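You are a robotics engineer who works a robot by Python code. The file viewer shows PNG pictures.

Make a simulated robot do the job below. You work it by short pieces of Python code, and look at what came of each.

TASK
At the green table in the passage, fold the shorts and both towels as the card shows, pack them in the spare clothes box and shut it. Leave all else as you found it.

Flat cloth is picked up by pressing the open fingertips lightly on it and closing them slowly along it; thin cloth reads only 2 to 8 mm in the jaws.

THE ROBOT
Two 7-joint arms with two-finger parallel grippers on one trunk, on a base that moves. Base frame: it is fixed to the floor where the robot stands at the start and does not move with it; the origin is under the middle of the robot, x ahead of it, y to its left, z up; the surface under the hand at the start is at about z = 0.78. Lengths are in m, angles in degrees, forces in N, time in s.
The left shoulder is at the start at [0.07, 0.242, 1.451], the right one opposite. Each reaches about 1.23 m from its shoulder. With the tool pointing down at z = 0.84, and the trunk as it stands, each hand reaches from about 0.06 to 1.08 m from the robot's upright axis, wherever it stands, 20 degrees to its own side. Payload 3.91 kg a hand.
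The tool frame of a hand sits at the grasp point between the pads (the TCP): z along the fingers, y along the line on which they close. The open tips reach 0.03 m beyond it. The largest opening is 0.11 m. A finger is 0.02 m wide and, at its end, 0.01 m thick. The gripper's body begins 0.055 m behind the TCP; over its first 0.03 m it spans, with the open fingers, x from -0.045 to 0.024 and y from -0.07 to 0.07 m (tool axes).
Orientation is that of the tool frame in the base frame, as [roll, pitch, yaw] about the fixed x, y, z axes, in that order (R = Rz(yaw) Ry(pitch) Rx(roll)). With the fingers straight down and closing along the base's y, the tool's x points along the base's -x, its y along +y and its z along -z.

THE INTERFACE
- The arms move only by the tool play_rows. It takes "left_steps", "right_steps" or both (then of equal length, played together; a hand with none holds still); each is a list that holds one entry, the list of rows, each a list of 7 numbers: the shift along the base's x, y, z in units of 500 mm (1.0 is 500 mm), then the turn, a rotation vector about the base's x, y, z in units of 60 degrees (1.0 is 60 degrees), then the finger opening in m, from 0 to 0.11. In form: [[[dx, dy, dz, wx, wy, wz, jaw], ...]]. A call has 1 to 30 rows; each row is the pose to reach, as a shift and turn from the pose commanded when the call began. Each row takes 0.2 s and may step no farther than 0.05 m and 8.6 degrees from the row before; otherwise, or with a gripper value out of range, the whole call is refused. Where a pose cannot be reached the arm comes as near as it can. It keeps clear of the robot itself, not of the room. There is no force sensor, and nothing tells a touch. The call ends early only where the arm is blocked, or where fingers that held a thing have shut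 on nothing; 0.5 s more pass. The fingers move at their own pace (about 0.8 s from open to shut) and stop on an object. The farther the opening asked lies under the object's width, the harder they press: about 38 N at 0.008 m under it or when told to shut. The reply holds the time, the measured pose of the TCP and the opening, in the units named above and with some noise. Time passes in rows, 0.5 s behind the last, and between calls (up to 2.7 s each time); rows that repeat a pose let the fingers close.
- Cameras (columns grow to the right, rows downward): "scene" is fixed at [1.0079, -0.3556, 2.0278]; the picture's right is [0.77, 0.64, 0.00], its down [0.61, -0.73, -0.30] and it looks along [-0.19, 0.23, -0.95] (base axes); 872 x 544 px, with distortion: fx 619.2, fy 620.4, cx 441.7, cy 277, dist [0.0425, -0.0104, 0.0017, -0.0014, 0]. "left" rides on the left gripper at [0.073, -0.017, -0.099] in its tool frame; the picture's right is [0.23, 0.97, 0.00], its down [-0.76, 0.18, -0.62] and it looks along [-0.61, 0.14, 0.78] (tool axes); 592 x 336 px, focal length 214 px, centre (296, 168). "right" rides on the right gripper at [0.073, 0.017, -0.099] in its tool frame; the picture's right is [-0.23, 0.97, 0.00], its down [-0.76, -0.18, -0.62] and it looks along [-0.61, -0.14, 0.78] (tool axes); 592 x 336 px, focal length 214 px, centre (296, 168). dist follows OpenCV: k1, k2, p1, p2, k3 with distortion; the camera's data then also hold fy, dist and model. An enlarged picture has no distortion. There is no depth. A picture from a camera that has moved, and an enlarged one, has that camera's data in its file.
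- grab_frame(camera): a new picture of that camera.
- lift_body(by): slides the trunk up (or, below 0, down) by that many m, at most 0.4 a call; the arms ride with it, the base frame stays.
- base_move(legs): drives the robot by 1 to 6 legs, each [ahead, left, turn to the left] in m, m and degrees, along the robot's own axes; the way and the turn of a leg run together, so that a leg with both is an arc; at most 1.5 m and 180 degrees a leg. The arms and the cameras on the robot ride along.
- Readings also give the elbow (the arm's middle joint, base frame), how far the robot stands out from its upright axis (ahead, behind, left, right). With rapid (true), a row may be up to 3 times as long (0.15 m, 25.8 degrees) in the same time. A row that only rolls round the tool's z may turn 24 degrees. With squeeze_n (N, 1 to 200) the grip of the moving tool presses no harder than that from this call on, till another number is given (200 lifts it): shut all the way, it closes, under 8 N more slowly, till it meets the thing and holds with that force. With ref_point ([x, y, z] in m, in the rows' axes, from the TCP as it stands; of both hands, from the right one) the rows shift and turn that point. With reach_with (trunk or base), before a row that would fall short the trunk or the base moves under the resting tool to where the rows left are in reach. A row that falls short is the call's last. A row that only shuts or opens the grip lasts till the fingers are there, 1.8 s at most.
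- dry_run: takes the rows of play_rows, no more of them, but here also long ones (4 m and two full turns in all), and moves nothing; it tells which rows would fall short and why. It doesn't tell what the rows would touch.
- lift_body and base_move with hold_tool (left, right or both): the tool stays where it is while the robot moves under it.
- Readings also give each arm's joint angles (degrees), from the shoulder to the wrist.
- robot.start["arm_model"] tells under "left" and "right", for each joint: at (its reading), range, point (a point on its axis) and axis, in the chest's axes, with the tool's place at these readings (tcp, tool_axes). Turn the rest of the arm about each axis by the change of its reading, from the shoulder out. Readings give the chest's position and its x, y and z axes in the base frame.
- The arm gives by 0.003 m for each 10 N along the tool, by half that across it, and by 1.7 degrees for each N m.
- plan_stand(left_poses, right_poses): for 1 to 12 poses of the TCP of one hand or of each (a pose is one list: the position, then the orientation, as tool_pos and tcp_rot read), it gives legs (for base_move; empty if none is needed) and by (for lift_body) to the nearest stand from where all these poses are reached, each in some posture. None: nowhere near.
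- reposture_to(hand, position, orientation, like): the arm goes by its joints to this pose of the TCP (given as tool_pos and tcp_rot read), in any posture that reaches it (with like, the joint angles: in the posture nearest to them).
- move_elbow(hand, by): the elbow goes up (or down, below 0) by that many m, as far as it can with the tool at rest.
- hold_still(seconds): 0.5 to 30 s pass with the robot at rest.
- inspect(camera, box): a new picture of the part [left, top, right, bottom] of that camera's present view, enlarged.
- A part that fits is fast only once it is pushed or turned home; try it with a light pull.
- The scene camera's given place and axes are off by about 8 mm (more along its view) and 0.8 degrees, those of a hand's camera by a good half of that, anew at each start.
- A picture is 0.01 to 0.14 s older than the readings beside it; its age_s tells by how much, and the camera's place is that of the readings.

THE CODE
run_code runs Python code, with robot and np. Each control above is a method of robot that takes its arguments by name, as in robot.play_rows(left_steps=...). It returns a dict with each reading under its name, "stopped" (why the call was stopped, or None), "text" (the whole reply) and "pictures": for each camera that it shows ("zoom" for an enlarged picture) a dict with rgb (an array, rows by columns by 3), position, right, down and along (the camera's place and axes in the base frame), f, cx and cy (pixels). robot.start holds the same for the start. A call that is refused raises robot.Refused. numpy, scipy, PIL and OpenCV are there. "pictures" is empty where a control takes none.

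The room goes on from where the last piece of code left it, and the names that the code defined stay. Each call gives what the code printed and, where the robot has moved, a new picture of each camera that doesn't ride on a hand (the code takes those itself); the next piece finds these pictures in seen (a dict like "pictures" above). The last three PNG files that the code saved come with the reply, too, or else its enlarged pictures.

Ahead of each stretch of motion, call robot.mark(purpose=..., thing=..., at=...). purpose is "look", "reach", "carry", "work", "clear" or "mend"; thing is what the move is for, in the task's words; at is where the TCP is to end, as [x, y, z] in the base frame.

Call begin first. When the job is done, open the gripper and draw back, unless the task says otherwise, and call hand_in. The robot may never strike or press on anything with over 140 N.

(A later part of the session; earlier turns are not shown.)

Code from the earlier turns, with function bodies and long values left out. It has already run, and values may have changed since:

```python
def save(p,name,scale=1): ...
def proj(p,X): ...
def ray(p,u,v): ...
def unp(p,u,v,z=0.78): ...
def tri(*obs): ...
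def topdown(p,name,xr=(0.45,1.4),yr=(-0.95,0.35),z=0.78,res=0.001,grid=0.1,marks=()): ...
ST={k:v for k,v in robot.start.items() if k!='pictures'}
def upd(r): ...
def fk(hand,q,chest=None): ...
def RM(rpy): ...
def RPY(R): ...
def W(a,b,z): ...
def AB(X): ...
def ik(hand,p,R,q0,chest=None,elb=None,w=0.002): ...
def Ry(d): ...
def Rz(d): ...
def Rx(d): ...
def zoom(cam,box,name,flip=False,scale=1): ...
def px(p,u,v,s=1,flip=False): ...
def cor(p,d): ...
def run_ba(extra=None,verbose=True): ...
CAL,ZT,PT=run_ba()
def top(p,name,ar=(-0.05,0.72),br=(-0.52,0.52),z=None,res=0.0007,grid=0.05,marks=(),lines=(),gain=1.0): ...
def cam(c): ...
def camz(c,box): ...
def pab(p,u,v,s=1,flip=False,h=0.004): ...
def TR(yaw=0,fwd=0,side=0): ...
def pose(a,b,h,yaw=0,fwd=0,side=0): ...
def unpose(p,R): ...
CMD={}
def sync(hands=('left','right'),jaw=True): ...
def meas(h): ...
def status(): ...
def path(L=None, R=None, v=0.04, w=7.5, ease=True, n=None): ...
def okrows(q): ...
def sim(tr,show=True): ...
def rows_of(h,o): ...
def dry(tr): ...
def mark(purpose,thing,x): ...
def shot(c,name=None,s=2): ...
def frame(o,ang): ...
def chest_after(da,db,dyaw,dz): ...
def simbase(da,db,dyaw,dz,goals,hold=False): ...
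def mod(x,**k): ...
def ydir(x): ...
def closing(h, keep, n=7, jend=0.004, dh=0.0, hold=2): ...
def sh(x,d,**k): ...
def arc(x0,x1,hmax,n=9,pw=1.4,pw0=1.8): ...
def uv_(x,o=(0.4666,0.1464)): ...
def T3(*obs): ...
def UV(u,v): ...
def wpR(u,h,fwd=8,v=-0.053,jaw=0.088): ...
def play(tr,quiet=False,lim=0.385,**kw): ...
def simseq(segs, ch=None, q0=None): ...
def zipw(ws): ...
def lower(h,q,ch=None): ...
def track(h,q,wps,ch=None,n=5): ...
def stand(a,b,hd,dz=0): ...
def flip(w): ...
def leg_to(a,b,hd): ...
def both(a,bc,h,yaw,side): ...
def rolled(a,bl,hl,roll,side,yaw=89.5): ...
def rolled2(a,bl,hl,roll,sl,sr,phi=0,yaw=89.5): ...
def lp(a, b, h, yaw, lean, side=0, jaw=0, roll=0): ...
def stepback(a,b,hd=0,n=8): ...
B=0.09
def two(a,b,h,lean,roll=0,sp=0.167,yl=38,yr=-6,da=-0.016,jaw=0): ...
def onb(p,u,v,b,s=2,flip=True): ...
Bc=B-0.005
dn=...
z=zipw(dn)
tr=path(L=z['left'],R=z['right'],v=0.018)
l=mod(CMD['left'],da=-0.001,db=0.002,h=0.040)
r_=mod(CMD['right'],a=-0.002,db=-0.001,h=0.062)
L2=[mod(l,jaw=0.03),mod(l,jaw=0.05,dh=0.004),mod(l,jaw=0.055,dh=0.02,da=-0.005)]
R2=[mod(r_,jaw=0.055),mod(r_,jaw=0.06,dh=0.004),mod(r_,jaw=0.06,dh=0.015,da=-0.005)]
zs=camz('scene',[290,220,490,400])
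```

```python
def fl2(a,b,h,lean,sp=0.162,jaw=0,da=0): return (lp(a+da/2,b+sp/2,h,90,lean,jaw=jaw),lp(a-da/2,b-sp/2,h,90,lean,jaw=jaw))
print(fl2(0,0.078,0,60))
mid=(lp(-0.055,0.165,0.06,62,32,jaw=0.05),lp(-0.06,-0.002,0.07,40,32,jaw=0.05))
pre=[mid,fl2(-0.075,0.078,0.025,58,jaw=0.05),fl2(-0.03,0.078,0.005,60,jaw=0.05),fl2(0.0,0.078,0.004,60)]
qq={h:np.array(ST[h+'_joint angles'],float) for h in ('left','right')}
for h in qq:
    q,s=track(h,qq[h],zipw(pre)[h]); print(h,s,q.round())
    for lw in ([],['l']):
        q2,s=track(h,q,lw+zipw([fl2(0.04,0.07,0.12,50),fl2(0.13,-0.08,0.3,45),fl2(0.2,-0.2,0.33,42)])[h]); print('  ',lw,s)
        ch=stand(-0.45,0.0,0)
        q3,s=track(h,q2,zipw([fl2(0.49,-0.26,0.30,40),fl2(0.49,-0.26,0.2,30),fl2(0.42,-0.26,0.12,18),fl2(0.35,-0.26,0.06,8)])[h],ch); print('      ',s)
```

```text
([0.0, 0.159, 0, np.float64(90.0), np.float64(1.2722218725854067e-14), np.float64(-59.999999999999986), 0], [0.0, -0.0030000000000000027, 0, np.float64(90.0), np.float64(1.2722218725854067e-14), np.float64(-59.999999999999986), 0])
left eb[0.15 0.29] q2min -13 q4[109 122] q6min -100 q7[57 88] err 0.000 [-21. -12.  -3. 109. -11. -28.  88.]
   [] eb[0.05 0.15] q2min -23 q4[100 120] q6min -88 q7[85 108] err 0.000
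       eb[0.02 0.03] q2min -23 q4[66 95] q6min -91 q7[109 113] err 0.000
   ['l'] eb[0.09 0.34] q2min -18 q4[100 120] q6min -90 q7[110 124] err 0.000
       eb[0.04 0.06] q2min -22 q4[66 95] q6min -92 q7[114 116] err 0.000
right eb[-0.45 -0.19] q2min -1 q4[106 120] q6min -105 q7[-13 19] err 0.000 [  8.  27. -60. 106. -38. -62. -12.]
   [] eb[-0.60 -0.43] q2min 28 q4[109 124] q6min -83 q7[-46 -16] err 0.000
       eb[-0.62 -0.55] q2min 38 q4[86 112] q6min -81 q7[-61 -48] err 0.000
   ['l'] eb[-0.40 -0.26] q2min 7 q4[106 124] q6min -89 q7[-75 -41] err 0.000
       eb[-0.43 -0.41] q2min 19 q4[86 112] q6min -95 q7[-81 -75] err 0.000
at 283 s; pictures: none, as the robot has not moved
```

```python
def fl2(a,b,h,lean,sp=0.162,jaw=0,da=0,Y=90): return (lp(a+da/2,b+sp/2,h,Y,lean,jaw=jaw),lp(a-da/2,b-sp/2,h,Y,lean,jaw=jaw))
def trk(h,q,wps,ch=None):
    out=[]
    for w_ in wps:
        q,s=track(h,q,[w_],ch); e=AB(fk(h,q,ch)[2][3]); out.append('(%.2f %.2f q2 %.0f q5 %.0f q6 %.0f q7 %.0f)'%(e[0],e[1],q[1],q[4],q[5],q[6]))
    return q,' '.join(out)
for Y in (-90,90):
  mid=(lp(-0.055,0.165,0.06,(38+Y)/2,32,jaw=0.05),lp(-0.06,-0.002,0.07,(Y-6)/2,32,jaw=0.05))
  pre=[mid,fl2(-0.075,0.078,0.025,58,Y=Y),fl2(0.0,0.078,0.004,60,Y=Y)]
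  for h in qq:
    z=zipw(pre)[h]
    for v_ in ([z,z[:1]+['l']+z[1:],z[:1]+['l']+z[1:2]+['l']+z[2:]] if (h=='left')==(Y<0) else [z]):
        q,s=trk(h,qq[h],v_); print(Y,h,s)
        q2,s=trk(h,q,zipw([fl2(0.04,0.07,0.12,50,Y=Y),fl2(0.13,-0.08,0.3,45,Y=Y),fl2(0.2,-0.2,0.33,42,Y=Y)])[h]); print('     ',s)
        ch=stand(-0.45,0.03,0)
        q3,s=trk(h,q2,zipw([fl2(0.49,-0.26,0.30,40,Y=Y),fl2(0.49,-0.26,0.2,30,Y=Y),fl2(0.35,-0.26,0.06,8,Y=Y)])[h],ch); print('        ',s)
```

```text
-90 left (-0.52 0.52 q2 29 q5 -2 q6 -79 q7 21) (-0.47 0.60 q2 41 q5 -36 q6 -66 q7 -7) (-0.43 0.58 q2 38 q5 -35 q6 -61 q7 -6)
      (-0.37 0.59 q2 39 q5 -10 q6 -73 q7 -20) (-0.20 0.43 q2 20 q5 4 q6 -95 q7 -31) (-0.13 0.30 q2 6 q5 6 q6 -96 q7 -32)
         (0.06 0.22 q2 -3 q5 9 q6 -83 q7 -36) (0.05 0.19 q2 -6 q5 14 q6 -79 q7 -39) (-0.01 0.20 q2 -5 q5 23 q6 -89 q7 -40)
-90 left (-0.52 0.52 q2 29 q5 -2 q6 -79 q7 21) (-0.64 0.31 q2 5 q5 -9 q6 -76 q7 -9) (-0.62 0.50 q2 27 q5 -37 q6 -52 q7 -28) (-0.57 0.48 q2 25 q5 -36 q6 -48 q7 -27)
      (-0.48 0.49 q2 26 q5 -14 q6 -69 q7 -42) (-0.29 0.32 q2 8 q5 -9 q6 -94 q7 -50) (-0.22 0.21 q2 -4 q5 -9 q6 -96 q7 -49)
         (0.01 0.15 q2 -11 q5 -7 q6 -83 q7 -49) (-0.00 0.13 q2 -13 q5 -2 q6 -81 q7 -50) (-0.07 0.13 q2 -13 q5 4 q6 -92 q7 -51)
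-90 left (-0.52 0.52 q2 29 q5 -2 q6 -79 q7 21) (-0.64 0.31 q2 5 q5 -9 q6 -76 q7 -9) (-0.62 0.50 q2 27 q5 -37 q6 -52 q7 -28) (-0.72 0.36 q2 10 q5 -32 q6 -40 q7 -52) (-0.65 0.35 q2 9 q5 -31 q6 -37 q7 -51)
      (-0.56 0.36 q2 11 q5 -15 q6 -64 q7 -62) (-0.37 0.21 q2 -6 q5 -19 q6 -90 q7 -67) (-0.29 0.11 q2 -15 q5 -22 q6 -92 q7 -64)
         (-0.04 0.08 q2 -20 q5 -19 q6 -80 q7 -60) (-0.04 0.07 q2 -21 q5 -16 q6 -79 q7 -60) (-0.12 0.06 q2 -22 q5 -12 q6 -91 q7 -62)
-90 right (-0.66 -0.07 q2 -14 q5 -22 q6 -73 q7 55) (-0.75 0.01 q2 -23 q5 -18 q6 -26 q7 84) (-0.68 0.00 q2 -23 q5 -18 q6 -25 q7 84)
      (-0.62 0.01 q2 -23 q5 -21 q6 -53 q7 85) (-0.42 -0.06 q2 -17 q5 -10 q6 -86 q7 77) (-0.31 -0.14 q2 -8 q5 -2 q6 -93 q7 73)
         (-0.06 -0.19 q2 -3 q5 -0 q6 -85 q7 72) (-0.07 -0.20 q2 -2 q5 -2 q6 -85 q7 73) (-0.15 -0.20 q2 -2 q5 -6 q6 -98 q7 73)
90 left (-0.66 0.24 q2 -3 q5 -11 q6 -75 q7 73) (-0.76 0.16 q2 -12 q5 -11 q6 -30 q7 87) (-0.69 0.16 q2 -12 q5 -11 q6 -28 q7 88)
      (-0.62 0.12 q2 -16 q5 -13 q6 -56 q7 85) (-0.44 0.05 q2 -23 q5 -29 q6 -82 q7 94) (-0.33 0.05 q2 -23 q5 -29 q6 -88 q7 108)
         (-0.06 0.05 q2 -23 q5 -23 q6 -79 q7 117) (-0.05 0.05 q2 -23 q5 -20 q6 -78 q7 117) (-0.12 0.05 q2 -23 q5 -14 q6 -91 q7 117)
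90 right (-0.53 -0.34 q2 17 q5 -10 q6 -84 q7 1) (-0.49 -0.45 q2 29 q5 -39 q6 -68 q7 -13) (-0.45 -0.43 q2 27 q5 -38 q6 -62 q7 -12)
      (-0.38 -0.44 q2 28 q5 -15 q6 -76 q7 -27) (-0.31 -0.54 q2 41 q5 15 q6 -83 q7 -38) (-0.31 -0.60 q2 48 q5 30 q6 -76 q7 -46)
         (-0.09 -0.56 q2 43 q5 35 q6 -69 q7 -59) (-0.08 -0.53 q2 39 q5 39 q6 -70 q7 -63) (-0.13 -0.55 q2 41 q5 47 q6 -80 q7 -62)
90 right (-0.53 -0.34 q2 17 q5 -10 q6 -84 q7 1) (-0.60 -0.24 q2 6 q5 -16 q6 -80 q7 -13) (-0.58 -0.39 q2 23 q5 -42 q6 -59 q7 -24) (-0.53 -0.37 q2 20 q5 -40 q6 -55 q7 -23)
      (-0.45 -0.38 q2 21 q5 -18 q6 -72 q7 -39) (-0.35 -0.47 q2 31 q5 11 q6 -86 q7 -50) (-0.33 -0.53 q2 38 q5 25 q6 -82 q7 -58)
         (-0.10 -0.50 q2 34 q5 29 q6 -74 q7 -68) (-0.09 -0.48 q2 32 q5 31 q6 -75 q7 -71) (-0.16 -0.50 q2 34 q5 38 q6 -87 q7 -69)
90 right (-0.53 -0.34 q2 17 q5 -10 q6 -84 q7 1) (-0.60 -0.24 q2 6 q5 -16 q6 -80 q7 -13) (-0.58 -0.39 q2 23 q5 -42 q6 -59 q7 -24) (-0.66 -0.30 q2 12 q5 -42 q6 -49 q7 -38) (-0.60 -0.29 q2 11 q5 -41 q6 -46 q7 -36)
      (-0.52 -0.30 q2 12 q5 -21 q6 -68 q7 -52) (-0.38 -0.38 q2 20 q5 6 q6 -88 q7 -64) (-0.34 -0.44 q2 25 q5 19 q6 -87 q7 -70)
         (-0.10 -0.43 q2 25 q5 22 q6 -79 q7 -78) (-0.10 -0.41 q2 23 q5 23 q6 -80 q7 -80) (-0.17 -0.43 q2 25 q5 27 q6 -92 q7 -78)
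at 283 s; pictures: none, as the robot has not moved
```

```python
def fl2(a,b,h,lean,sp=0.214,jaw=0,da=0): return (lp(a+da/2,b+sp/2,h,90,lean,jaw=jaw),lp(a-da/2,b-sp/2,h,-90,lean,jaw=jaw))
mid=(lp(-0.055,0.182,0.06,60,30,jaw=0.05),lp(-0.06,-0.028,0.07,-42,30,jaw=0.05))
pre=[mid,fl2(-0.075,0.076,0.028,57,jaw=0.05)]
z=zipw(pre); tr=path(L=z['left'],R=z['right'],v=0.035); sim(tr)
print(dry(tr))
```

```text
left 16 rows; err 0.0 elbow b 0.185 0.301 z min 0.908 qmin [ -29.   -9.  -15.  113.  -11. -103.   55.] qmax [ -1.   4.  -4. 123.   1. -33.  89.] end elbow [-0.759  0.185  0.965]
right 16 rows; err 0.0 elbow b -0.15 -0.002 z min 0.912 qmin [ -30.  -22.  -19.  112.  -20. -104.   26.] qmax [ -0.  -5.  -5. 121.  -7. -29.  80.] end elbow [-0.754 -0.002  1.001]
arm-arm min 0.176
every row is in reach
None
at 283 s; pictures: scene
```

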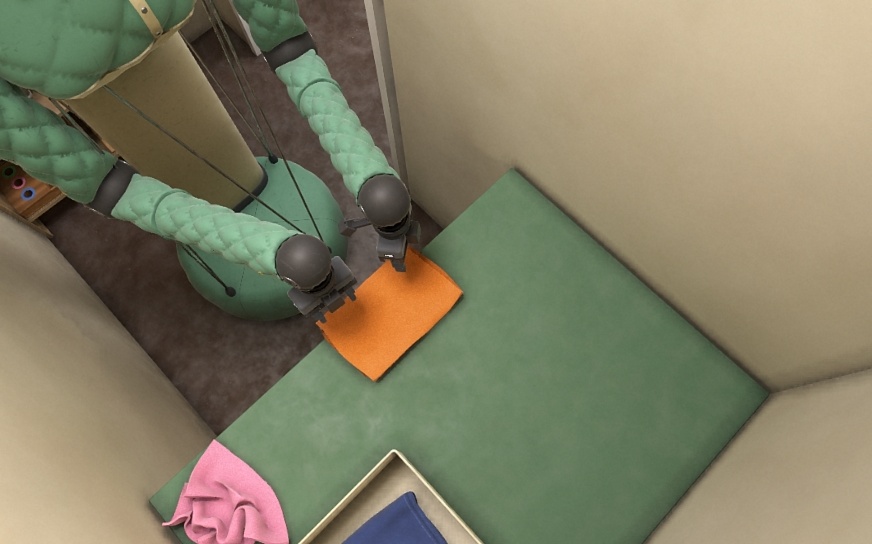

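```python
def lowtip(al,hl,j,lean,b=0.076,sp=0.214,jc=None):
    n=np.array([np.cos(np.radians(lean)),np.sin(np.radians(lean))]); c=np.array([al,hl])+n*j/2
    return fl2(c[0],b,c[1],lean,sp,jaw=j if jc is None else jc)
mid=(lp(-0.045,0.183,0.062,62,28,jaw=0.055),lp(-0.05,-0.03,0.07,-45,28,jaw=0.06))
pre=[mid,lowtip(-0.072,0.005,0.06,50),lowtip(-0.045,-0.02,0.065,54)]
z=zipw(pre); tr=path(L=z['left'],R=z['right'],v=[0.035,0.03,0.018]); 
mark('reach','orange towel',lowtip(-0.006,0,0.008,54)[0])
dry(tr); play(tr); shot('left'); shot('right')
```

```text
every row is in reach
left 18 rows; err 0.0 elbow b 0.179 0.301 z min 0.908 qmin [ -25.  -10.  -15.  113.  -10. -103.   55.] qmax [ -0.   4.  -3. 122.   1. -37.  89.] end elbow [-0.704  0.184  0.943]
right 18 rows; err 0.0 elbow b -0.15 0.005 z min 0.913 qmin [ -26.  -23.  -19.  111.  -19. -104.   26.] qmax [  0.  -5.  -4. 120.  -7. -33.  83.] end elbow [-0.7   -0.009  0.975]
arm-arm min 0.176
left tip [-0.0261  0.181   0.0081] ang [ 89.6   0.1 -53.6] jaw 0.0655 err mm [-0.2 -2.   1.8] elbow [-0.702  0.247  0.937] q [-22  -2  -9 114 -14 -39 101]
right tip [-0.0268 -0.0326  0.007 ] ang [-89.9   0.2  53.7] jaw 0.0646 err mm [-0.9 -1.6  0.7] elbow [-0.68  -0.193  0.93 ] q [-20  -1 -20 111 -29 -43 117]
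t 287.1 stopped None out [0.6, 0.27, 0.31, 0.31] trunk [-0.895, 0.045]
at 287 s; pictures: scene, left.png, right.png
```

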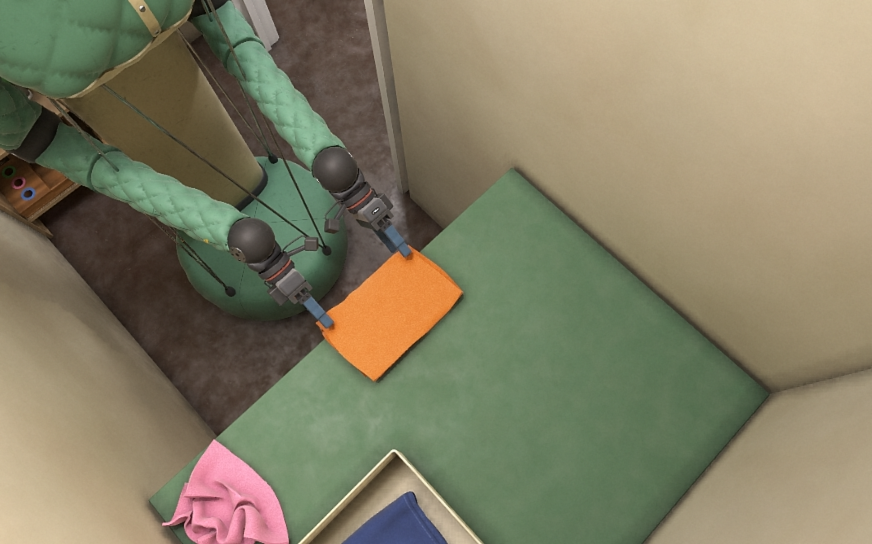

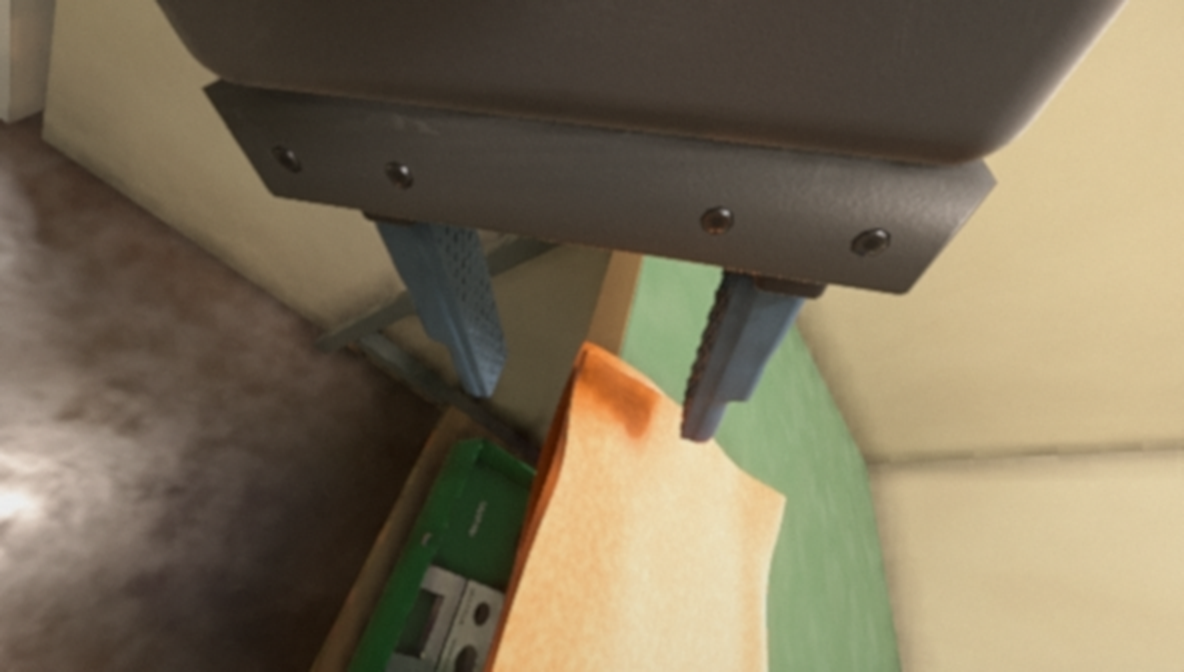

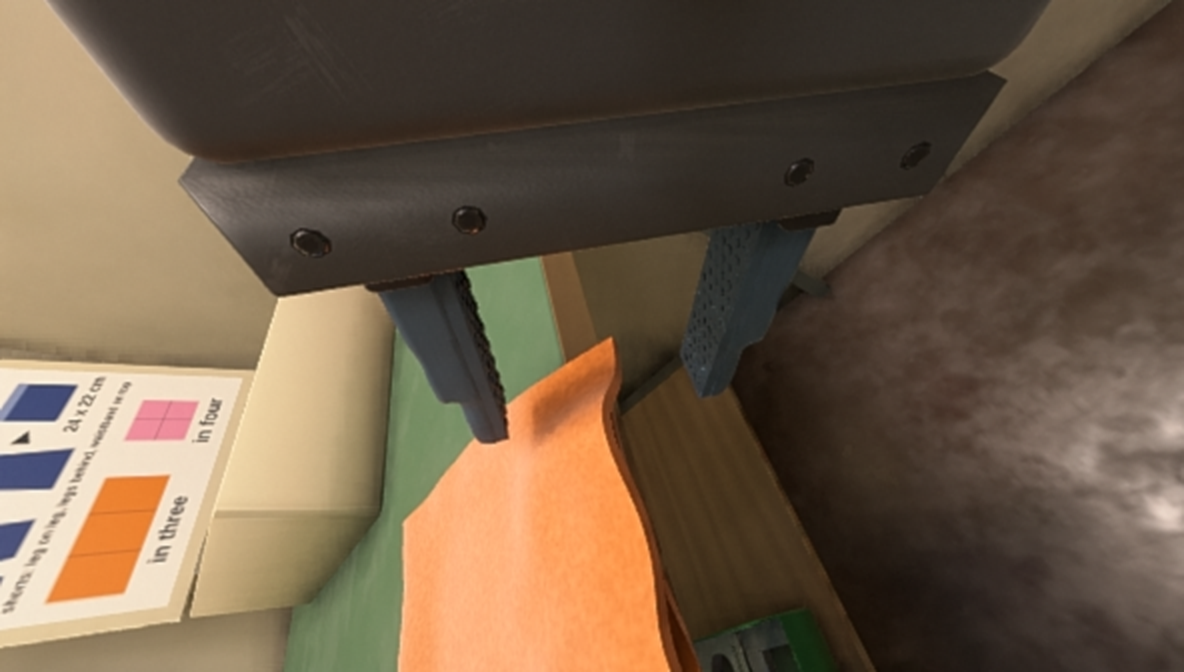

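```python
pr=cam('right'); pl=cam('left')
print('L',[onb(pl,u,v,0.196) for u,v in ((587,343),(578,360),(622,357),(592,338))])
print('R',[onb(pr,u,v,-0.051) for u,v in ((611,339),(620,375))])
def ona(p,u,v,a,s=2,flip=True):
    A_=np.array(pab(p,u,v,s,flip,0.0)); B_=np.array(pab(p,u,v,s,flip,-0.05)); t=(a-A_[0])/(B_[0]-A_[0]); return np.round([a,A_[1]+t*(B_[1]-A_[1]),-0.05*t],4)
print('table edge',pab(pl,635,280,2,True,0),pab(pr,548,280,2,True,0),ona(pl,605,280,0),ona(pr,580,280,0))
zr=cor(zoom('right',[200,0,380,190],'zr.png',True,2),CAL['right'])
zl=cor(zoom('left',[220,0,400,190],'zl.png',True,2),CAL['left'])
zs=camz('scene',[290,220,490,400]); top(zs,'top.png',(-0.07,0.2),(-0.09,0.26),ZT+0.005,res=0.0003,grid=0.01,gain=1.1)
```

```text
L [array([-0.0359,  0.196 ,  0.0113]), array([-0.0286,  0.196 ,  0.0016]), array([-0.0247,  0.196 ,  0.0191]), array([-0.0375,  0.196 ,  0.0148])]
R [array([-0.0357, -0.051 ,  0.0015]), array([-0.0177, -0.051 , -0.0174])]
table edge [-0.00561788  0.26397029  0.7794794 ] [-0.0075598  -0.11121126  0.7794794 ] [ 0.      0.2815 -0.0271] [ 0.     -0.1316 -0.03  ]
at 287 s; pictures: zr.png, zl.png, top.png
```

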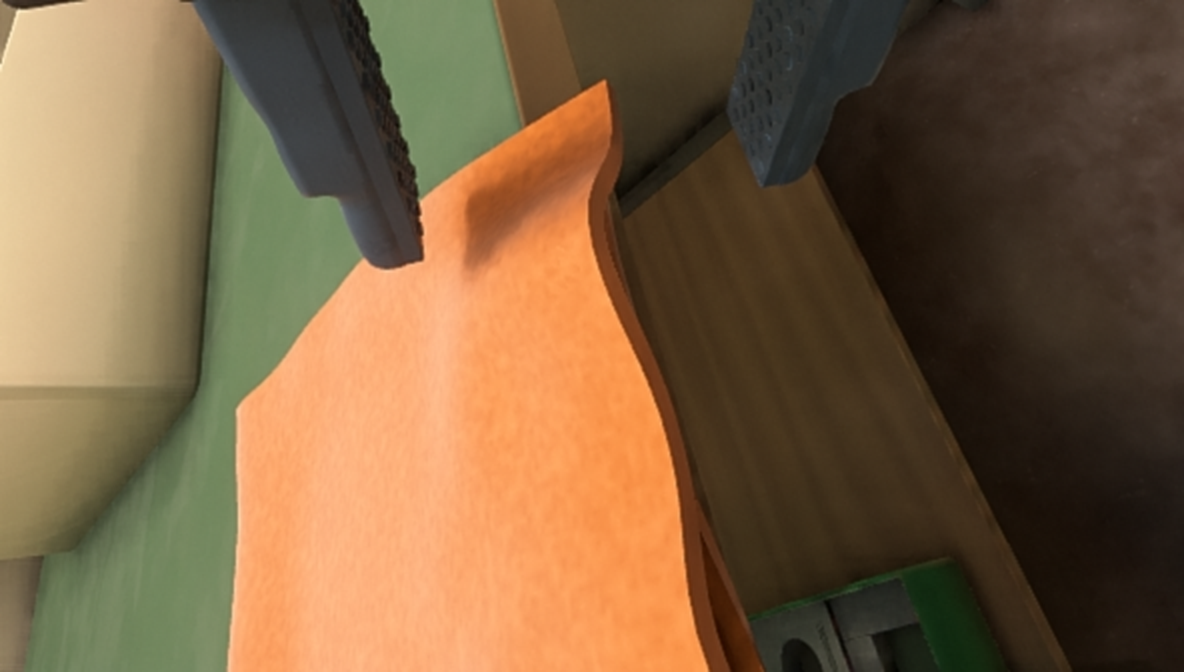

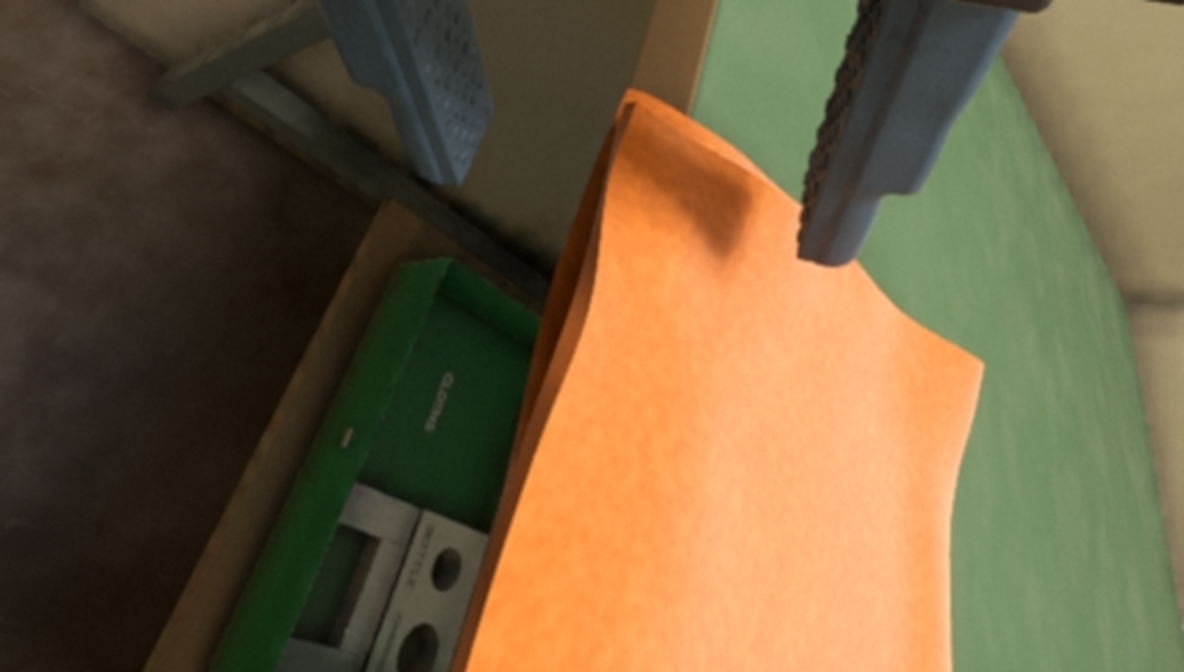

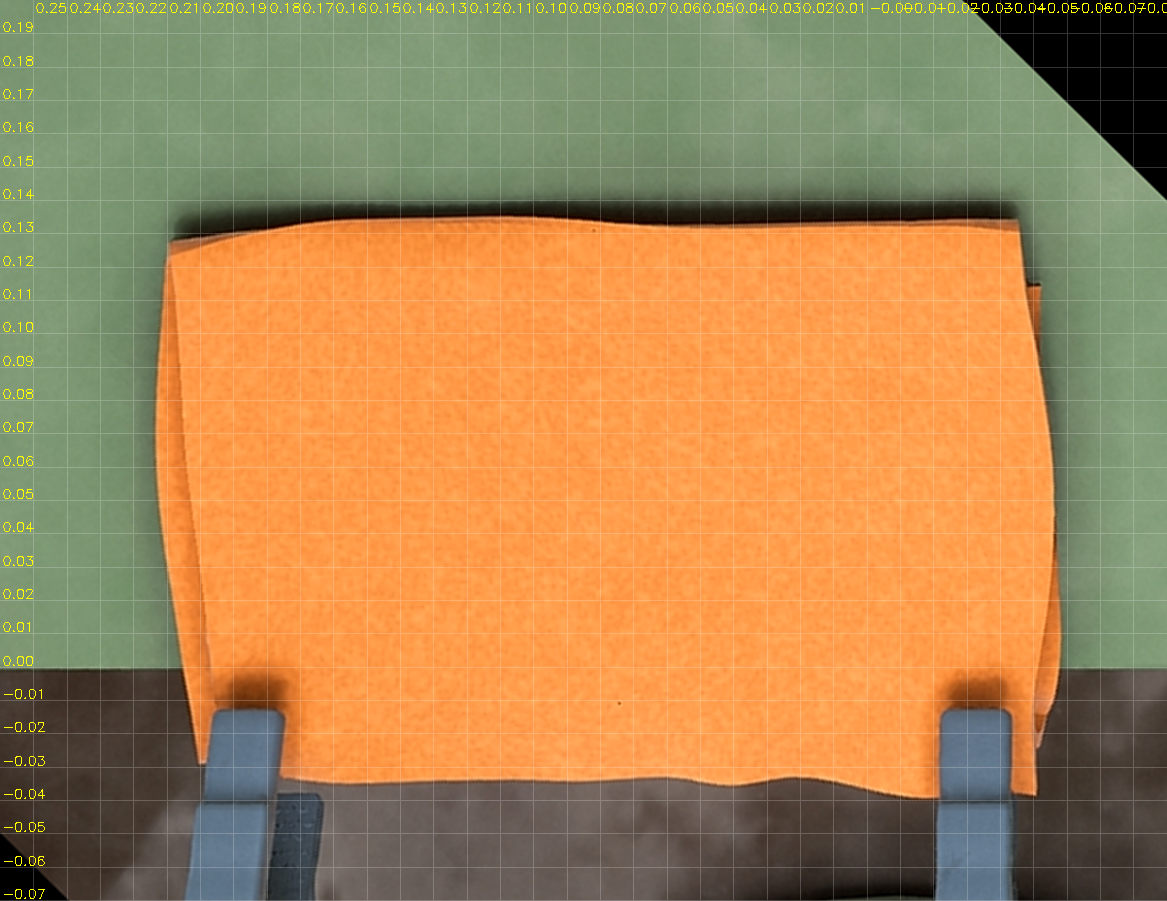

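```python
kw=dict(b=0.0765,sp=0.212)
w=[lowtip(-0.028,-0.031,0.074,54,**kw),lowtip(-0.009,-0.030,0.074,55,**kw),lowtip(-0.007,-0.014,0.05,55,**kw),lowtip(-0.006,-0.001,0.028,55,**kw)]
z=zipw(w); tr=path(L=z['left'],R=z['right'],v=0.008)
play(tr,quiet=True); status(); shot('left','l0.png'); 
w=[lowtip(-0.005,0.002,0.018,55,**kw),lowtip(-0.005,0.003,0.012,55,jc=0.012,**kw),lowtip(-0.005,0.003,0.009,55,jc=0.0,**kw),lowtip(-0.005,0.003,0.009,55,jc=0.0,**kw)]
z=zipw(w); play({h:np.array(z[h]) for h in z},quiet=True); status()
zr=cor(zoom('right',[200,0,380,190],'zr.png',True,2),CAL['right'])
zl=cor(zoom('left',[220,0,400,190],'zl.png',True,2),CAL['left'])
```

```text
left tip [0.0026 0.1812 0.0119] ang [ 89.6   0.1 -54.7] jaw 0.0282 err mm [ 0.6 -1.3  1.4] elbow [-0.675  0.246  0.929] q [-19  -2  -8 112 -14 -39 100]
right tip [ 0.0018 -0.031   0.011 ] ang [-89.9  -0.   54.6] jaw 0.0281 err mm [-0.2 -1.5  0.6] elbow [-0.654 -0.19   0.923] q [-17  -1 -20 109 -28 -42 117]
t 289.1 stopped None out [0.62, 0.27, 0.31, 0.31] trunk [-0.895, 0.045]
left tip [-0.0021  0.1809  0.0089] ang [ 89.6  -0.1 -54.9] jaw 0.0082 err mm [ 0.3 -1.6  2.2] elbow [-0.68   0.244  0.93 ] q [-20  -2  -8 112 -14 -38 100]
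right tip [-0.0021 -0.0312  0.009 ] ang [-89.9   0.   54.9] jaw 0.0078 err mm [ 0.4 -1.7  2.3] elbow [-0.659 -0.189  0.924] q [-17  -1 -19 109 -29 -42 117]
t 290.3 stopped None out [0.61, 0.27, 0.31, 0.31] trunk [-0.895, 0.045]
at 290 s; pictures: scene, l0.png, zr.png, zl.png
```

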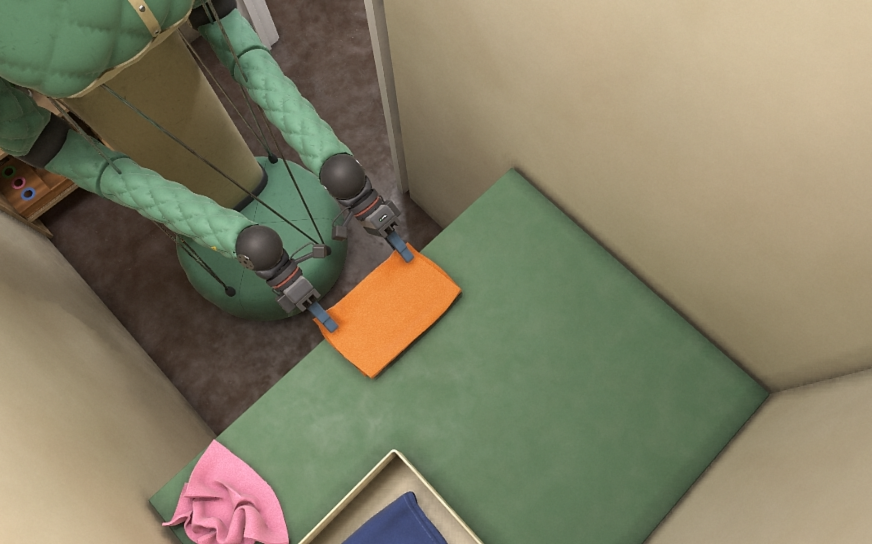

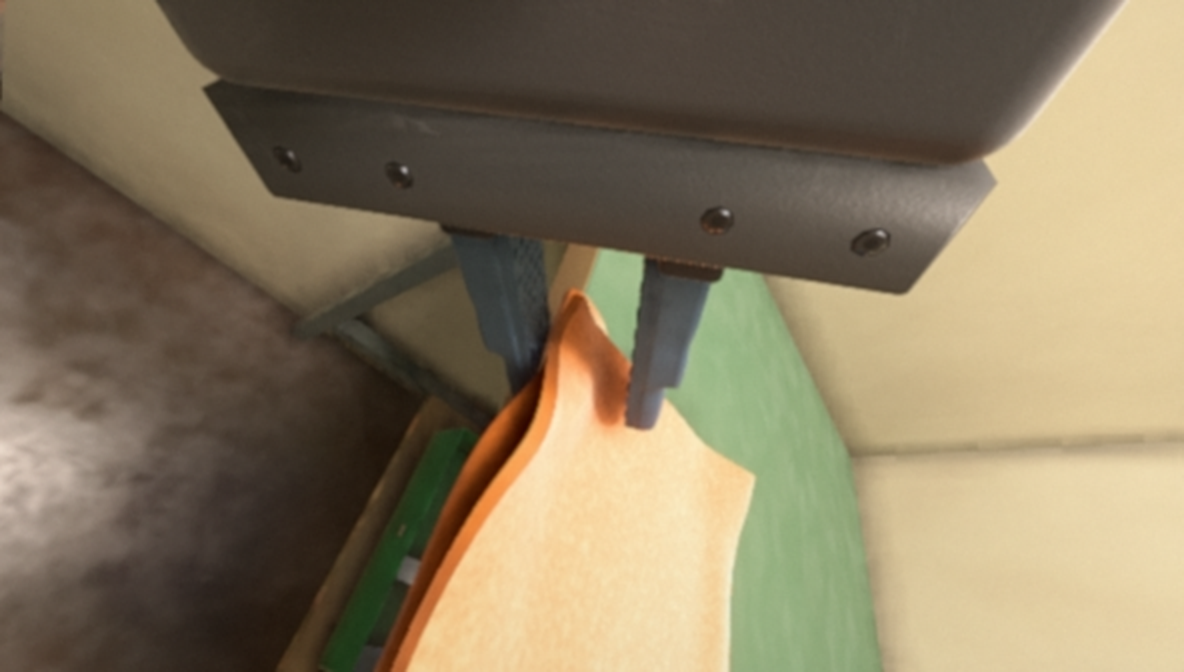

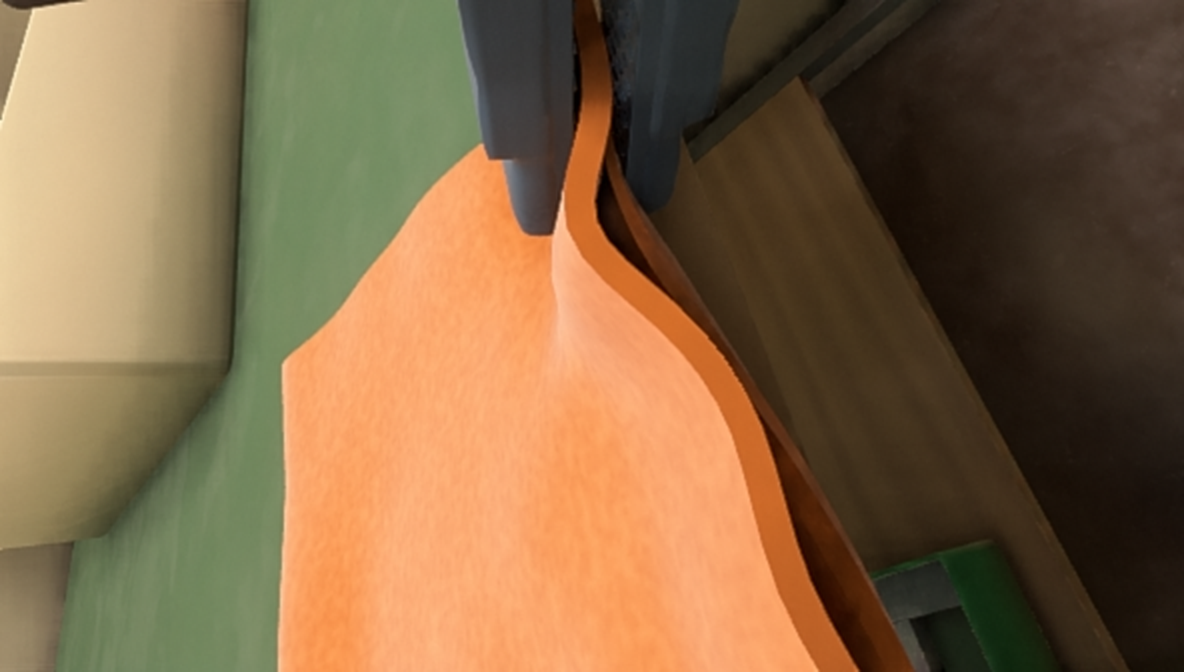

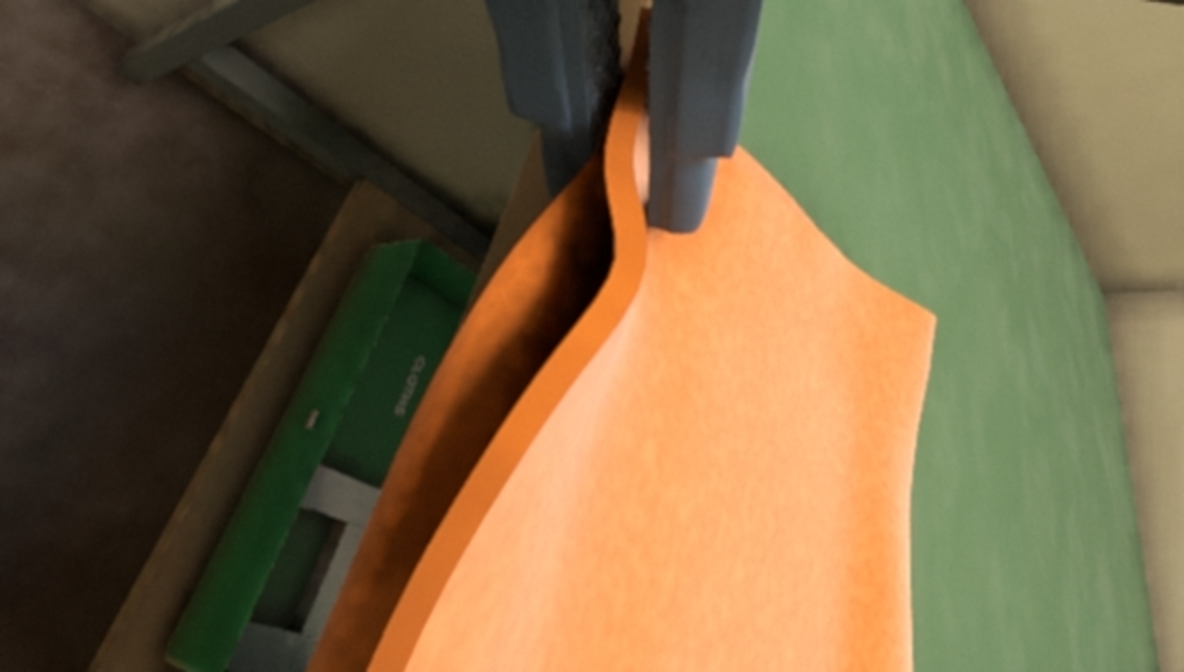

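```python
def fl2(a,b,h,lean,sp=0.212,jaw=0,da=0): return (lp(a+da/2,b+sp/2,h,90,lean,jaw=jaw),lp(a-da/2,b-sp/2,h,-90,lean,jaw=jaw))
up=[fl2(0.015,0.0765,0.05,54),fl2(0.065,0.072,0.14,48),fl2(0.13,0.05,0.29,42)]
z=zipw(up); tr=path(L=z['left'],R=z['right'],v=[0.02,0.03,0.035]); res=sim(tr)
ch=stand(-0.45,0.0,0)
for h in res: print(trk(h,res[h][-1][0],zipw([fl2(0.40,-0.2,0.31,38),fl2(0.485,-0.259,0.27,32),fl2(0.485,-0.259,0.165,25),fl2(0.365,-0.259,0.05,10)])[h],ch)[1])
mark('carry','orange towel',fl2(0.365,-0.259,0.05,10)[0])
play(tr,quiet=True); status(); shot('left'); shot('right')
```

```text
left 12 rows; err 0.0 elbow b 0.192 0.244 z min 0.91 qmin [-19.  -8.  -9. 112. -14. -90.  93.] qmax [  9.  -3.  -8. 121. -11. -39. 100.] end elbow [-0.413  0.192  0.929]
right 12 rows; err 0.0 elbow b -0.188 -0.153 z min 0.91 qmin [-17.  -5. -20. 109. -28. -90. 100.] qmax [ 10.  -1. -15. 120. -12. -42. 117.] end elbow [-0.403 -0.153  0.929]
arm-arm min 0.212
(-0.14 0.04 q2 -21 q5 -24 q6 -88 q7 104) (-0.07 0.03 q2 -23 q5 -22 q6 -84 q7 110) (-0.07 0.03 q2 -22 q5 -19 q6 -80 q7 111) (-0.14 0.03 q2 -23 q5 -18 q6 -88 q7 110)
(-0.14 -0.30 q2 6 q5 7 q6 -92 q7 90) (-0.08 -0.33 q2 9 q5 9 q6 -89 q7 86) (-0.09 -0.32 q2 9 q5 9 q6 -85 q7 86) (-0.17 -0.33 q2 9 q5 9 q6 -94 q7 86)
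left tip [0.1308 0.155  0.2902] ang [ 89.6  -0.1 -42. ] jaw 0.008 err mm [ 0.8 -1.   0.2] elbow [-0.414  0.196  0.926] q [  9  -7 -10 123 -11 -90  94]
right tip [ 0.1305 -0.0567  0.2899] ang [-89.8   0.1  42. ] jaw 0.0075 err mm [ 0.5 -0.7 -0.1] elbow [-0.404 -0.155  0.926] q [ 10  -5 -16 122 -12 -91 100]
t 294.0 stopped None out [0.74, 0.27, 0.32, 0.32] trunk [-0.895, 0.045]
at 296 s; pictures: scene, left.png, right.png
```

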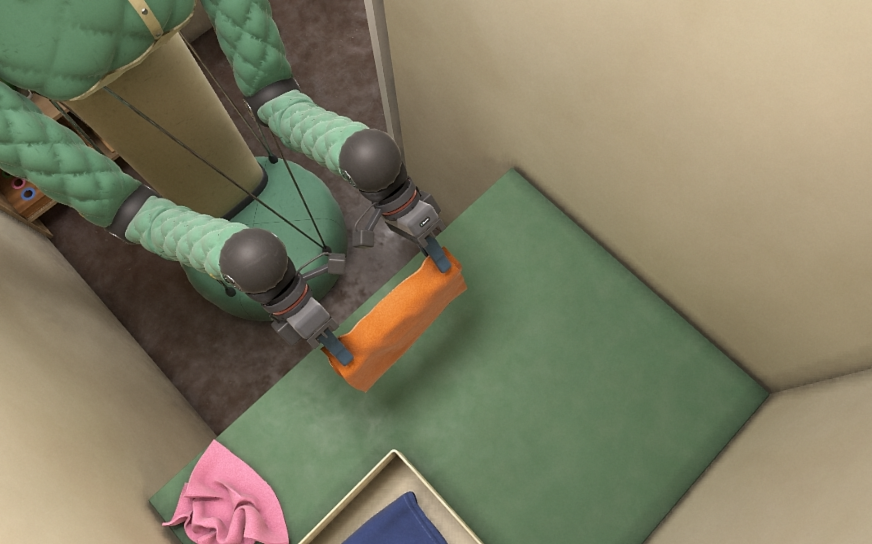

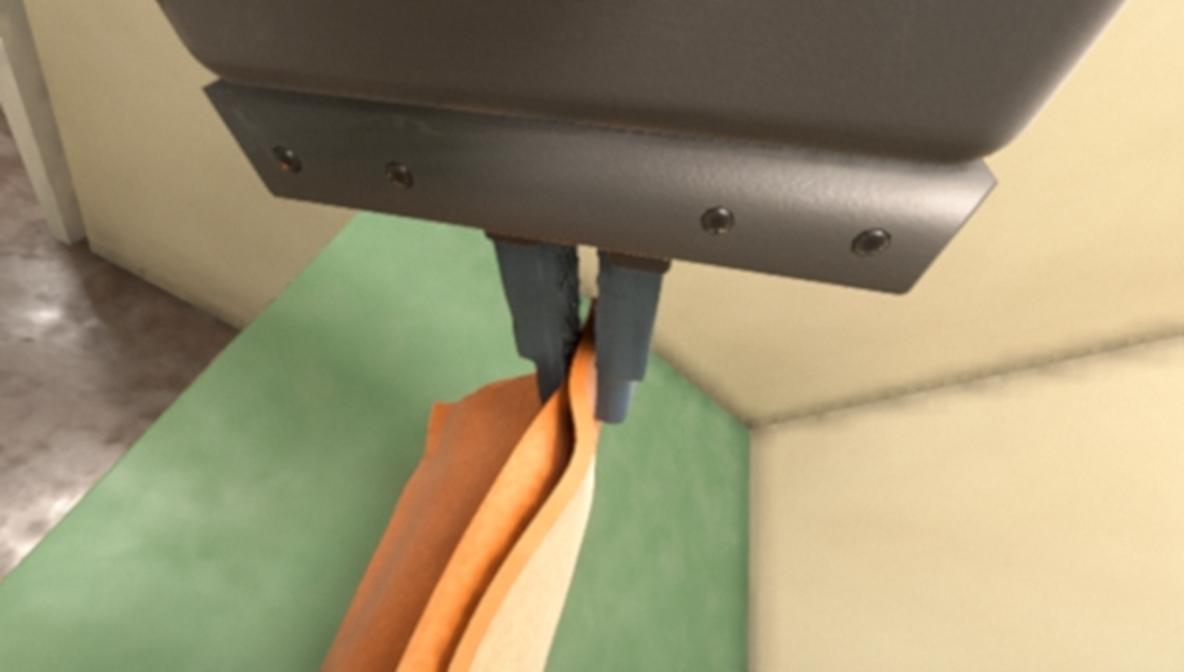

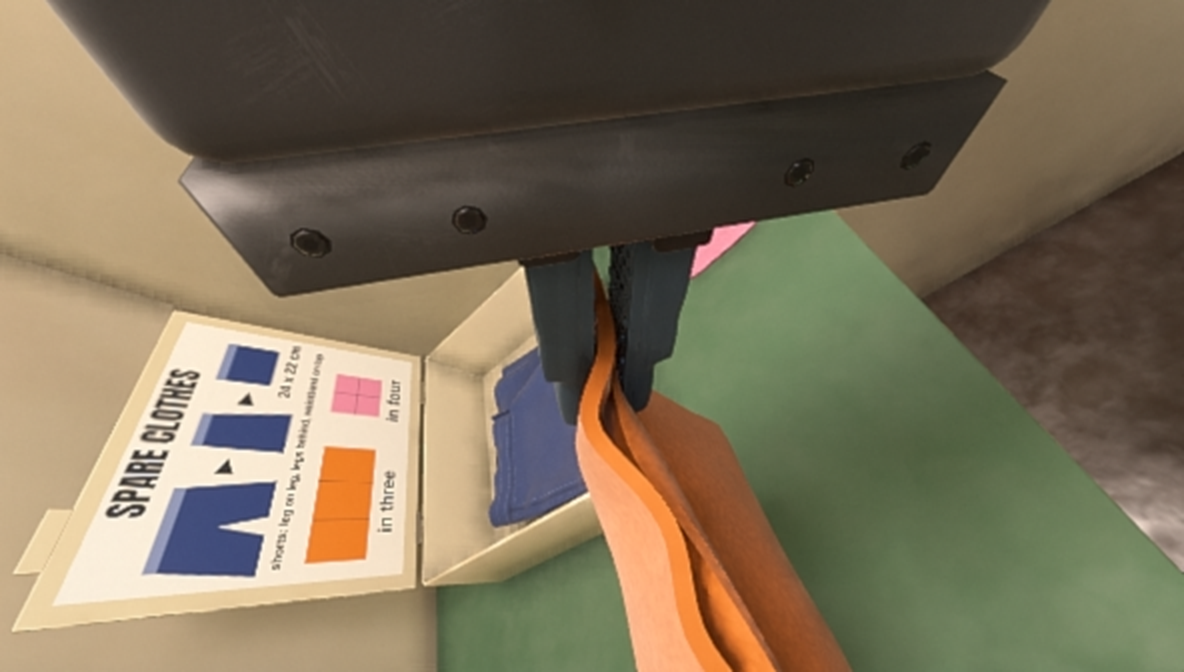

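```python
r=robot.base_move(legs=[leg_to(-0.457,0.01,0)]); upd(r); print(r['stopped']); sync(jaw=False); status(); print(CMD, AB([*ST['robot x, y, heading'][:2],0]))
up=[fl2(0.38,-0.12,0.30,38),fl2(0.465,-0.245,0.28,33),fl2(0.485,-0.259,0.21,28)]
z=zipw(up); tr=path(L=z['left'],R=z['right'],v=[0.035,0.03,0.022])
play(tr); shot('left'); shot('right')
```

```text
None
left tip [0.2816 0.1349 0.2899] ang [ 89.6  -0.1 -41.9] jaw 0.008 err mm [0. 0. 0.] elbow [-0.259  0.203  0.925] q [  9  -4 -11 123 -10 -91  97]
right tip [ 0.2802 -0.0772  0.2889] ang [-89.8   0.1  41.6] jaw 0.0075 err mm [0. 0. 0.] elbow [-0.255 -0.174  0.927] q [ 10  -5 -15 122 -12 -92 100]
t 299.2 stopped None out [0.74, 0.27, 0.32, 0.32] trunk [-0.895, 0.045]
{'left': array([  0.28164289,   0.13493113,   0.28989129,  89.55      ,  -0.1       , -41.9       ,   0.        ]), 'right': array([  0.2802055 ,  -0.07719824,   0.28888669, -89.85      ,   0.1       ,  41.6       ,   0.        ])} [-0.45205549  0.01090354  0.        ]
left 15 rows; err 0.0 elbow b 0.044 0.195 z min 0.929 qmin [ 11. -22. -19.  68. -21. -91.  97.] qmax [ 36.  -6. -12. 120. -11. -82. 112.] end elbow [-0.063  0.045  1.065]
right 15 rows; err 0.0 elbow b -0.317 -0.18 z min 0.929 qmin [ 11.  -4. -13.  85. -10. -93.  85.] qmax [ 30.   9.   4. 120.   9. -87.  99.] end elbow [-0.084 -0.317  1.006]
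arm-arm min 0.212
left tip [ 0.4839 -0.1524  0.2117] ang [ 90.1   0.1 -28. ] jaw 0.008 err mm [-1.1  0.6  1.7] elbow [-0.028  0.125  1.061] q [ 39 -12 -31  71  -4 -86 123]
right tip [ 0.4833 -0.3647  0.2112] ang [-89.8  -0.   27.9] jaw 0.0075 err mm [-1.7  0.3  1.2] elbow [-0.091 -0.316  1.002] q [ 29   8   4  87   8 -89  85]
t 305.0 stopped None out [0.95, 0.27, 0.32, 0.42] trunk [-0.895, 0.045]
at 306 s; pictures: scene, left.png, right.png
```

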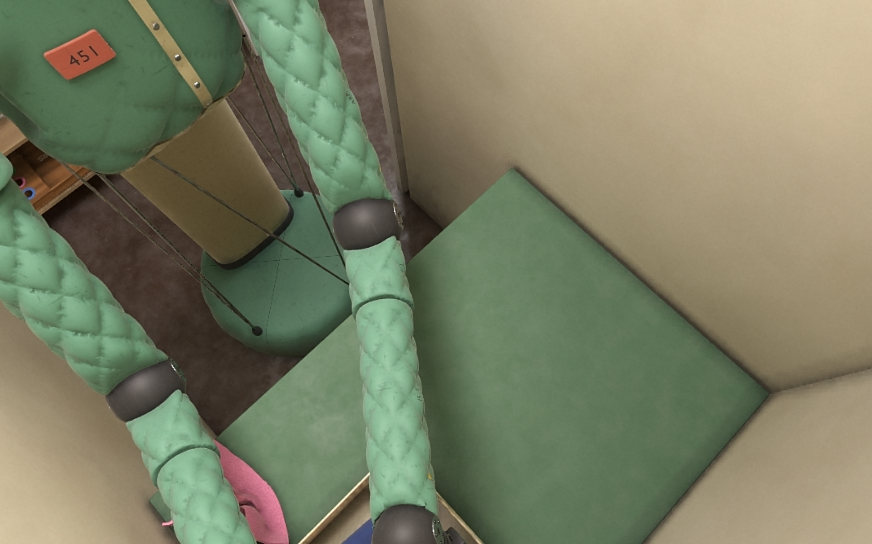

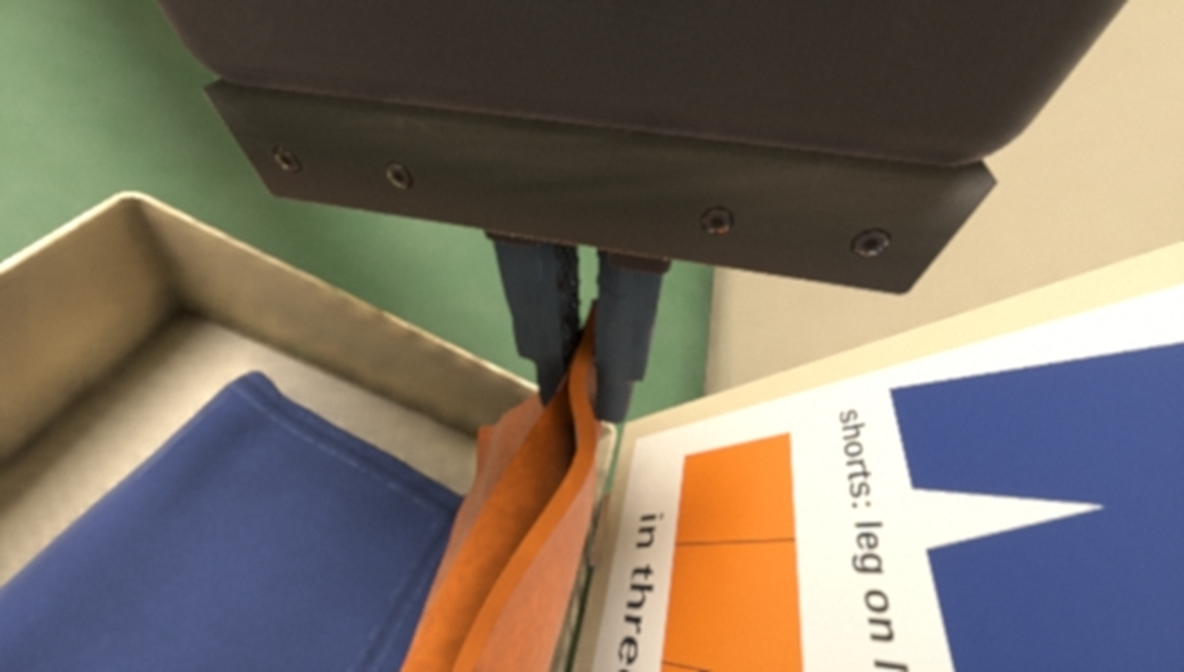

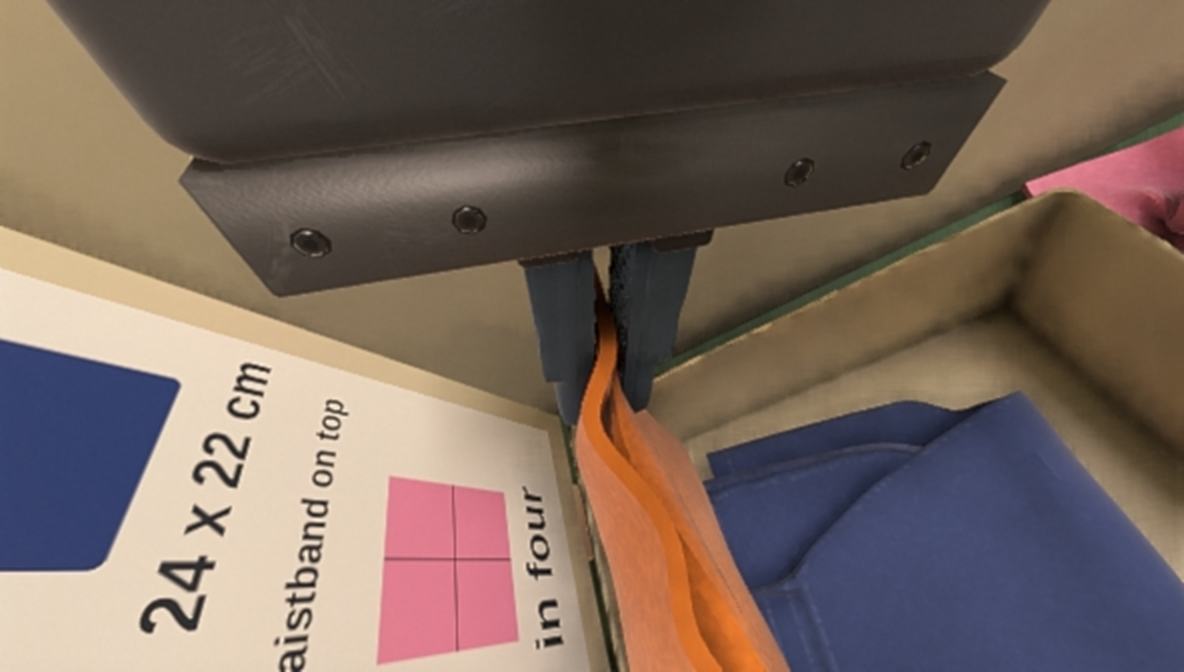

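```python
pr=cam('right'); pl=cam('left')
for b in (-0.125,-0.135,-0.145): print('L',onb(pl,480,428,b))
for b in (-0.375,-0.385,-0.395): print('R',onb(pr,678,443,b),onb(pr,645,411,b))
print('shorts',[np.round(pab(pl,u,v,2,True,0.018)[:2],3) for u,v in ((255,372),(465,497))],[np.round(pab(pr,u,v,2,True,0.012)[:2],3) for u,v in ((1020,392),(708,453))])
print('rim',np.round(pab(pl,128,194,2,True,0.108)[:2],3),np.round(pab(pl,612,426,2,True,0.108)[:2],3),np.round(pab(pr,1068,192,2,True,0.108)[:2],3))
```

```text
L [ 0.4715 -0.125   0.0762]
L [ 0.4684 -0.135   0.1012]
L [ 0.4653 -0.145   0.1262]
R [ 0.4833 -0.375   0.1107] [ 0.4822 -0.375   0.1615]
R [ 0.4884 -0.385   0.0843] [ 0.4872 -0.385   0.1412]
R [ 0.4936 -0.395   0.058 ] [ 0.4922 -0.395   0.1208]
shorts [array([ 0.333, -0.128]), array([ 0.488, -0.151])] [array([ 0.303, -0.36 ]), array([ 0.484, -0.397])]
rim [ 0.267 -0.102] [ 0.544 -0.101] [ 0.268 -0.413]
at 306 s; pictures: none, as the robot has not moved
```

```python
dn=[fl2(0.493,-0.259,0.178,26),fl2(0.482,-0.259,0.153,24),fl2(0.43,-0.259,0.108,18),fl2(0.387,-0.259,0.07,11),fl2(0.367,-0.259,0.054,8)]
z=zipw(dn); tr=path(L=z['left'],R=z['right'],v=0.018)
play(tr); shot('left'); shot('right')
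```

```text
left 13 rows; err 0.0 elbow b 0.116 0.12 z min 1.014 qmin [ 31. -13. -31.  63.  -4. -92. 123.] qmax [ 40. -12. -30.  67.   1. -82. 123.] end elbow [-0.084  0.116  1.014]
right 13 rows; err 0.0 elbow b -0.318 -0.314 z min 0.963 qmin [ 21.   8.   4.  80.   8. -96.  85.] qmax [ 30.   9.   4.  84.   8. -86.  85.] end elbow [-0.154 -0.318  0.963]
arm-arm min 0.212
left tip [ 0.3658 -0.153   0.0557] ang [90.2  0.1 -8.1] jaw 0.008 err mm [-1.2 -0.   1.7] elbow [-0.084  0.134  1.014] q [ 31 -10 -34  68   4 -93 125]
right tip [ 0.3653 -0.3645  0.0557] ang [-89.8  -0.    7.8] jaw 0.0075 err mm [-1.7  0.5  1.7] elbow [-0.163 -0.318  0.962] q [ 20   9   4  85   8 -97  85]
t 308.8 stopped None out [0.86, 0.27, 0.32, 0.42] trunk [-0.895, 0.045]
at 309 s; pictures: scene, left.png, right.png
```

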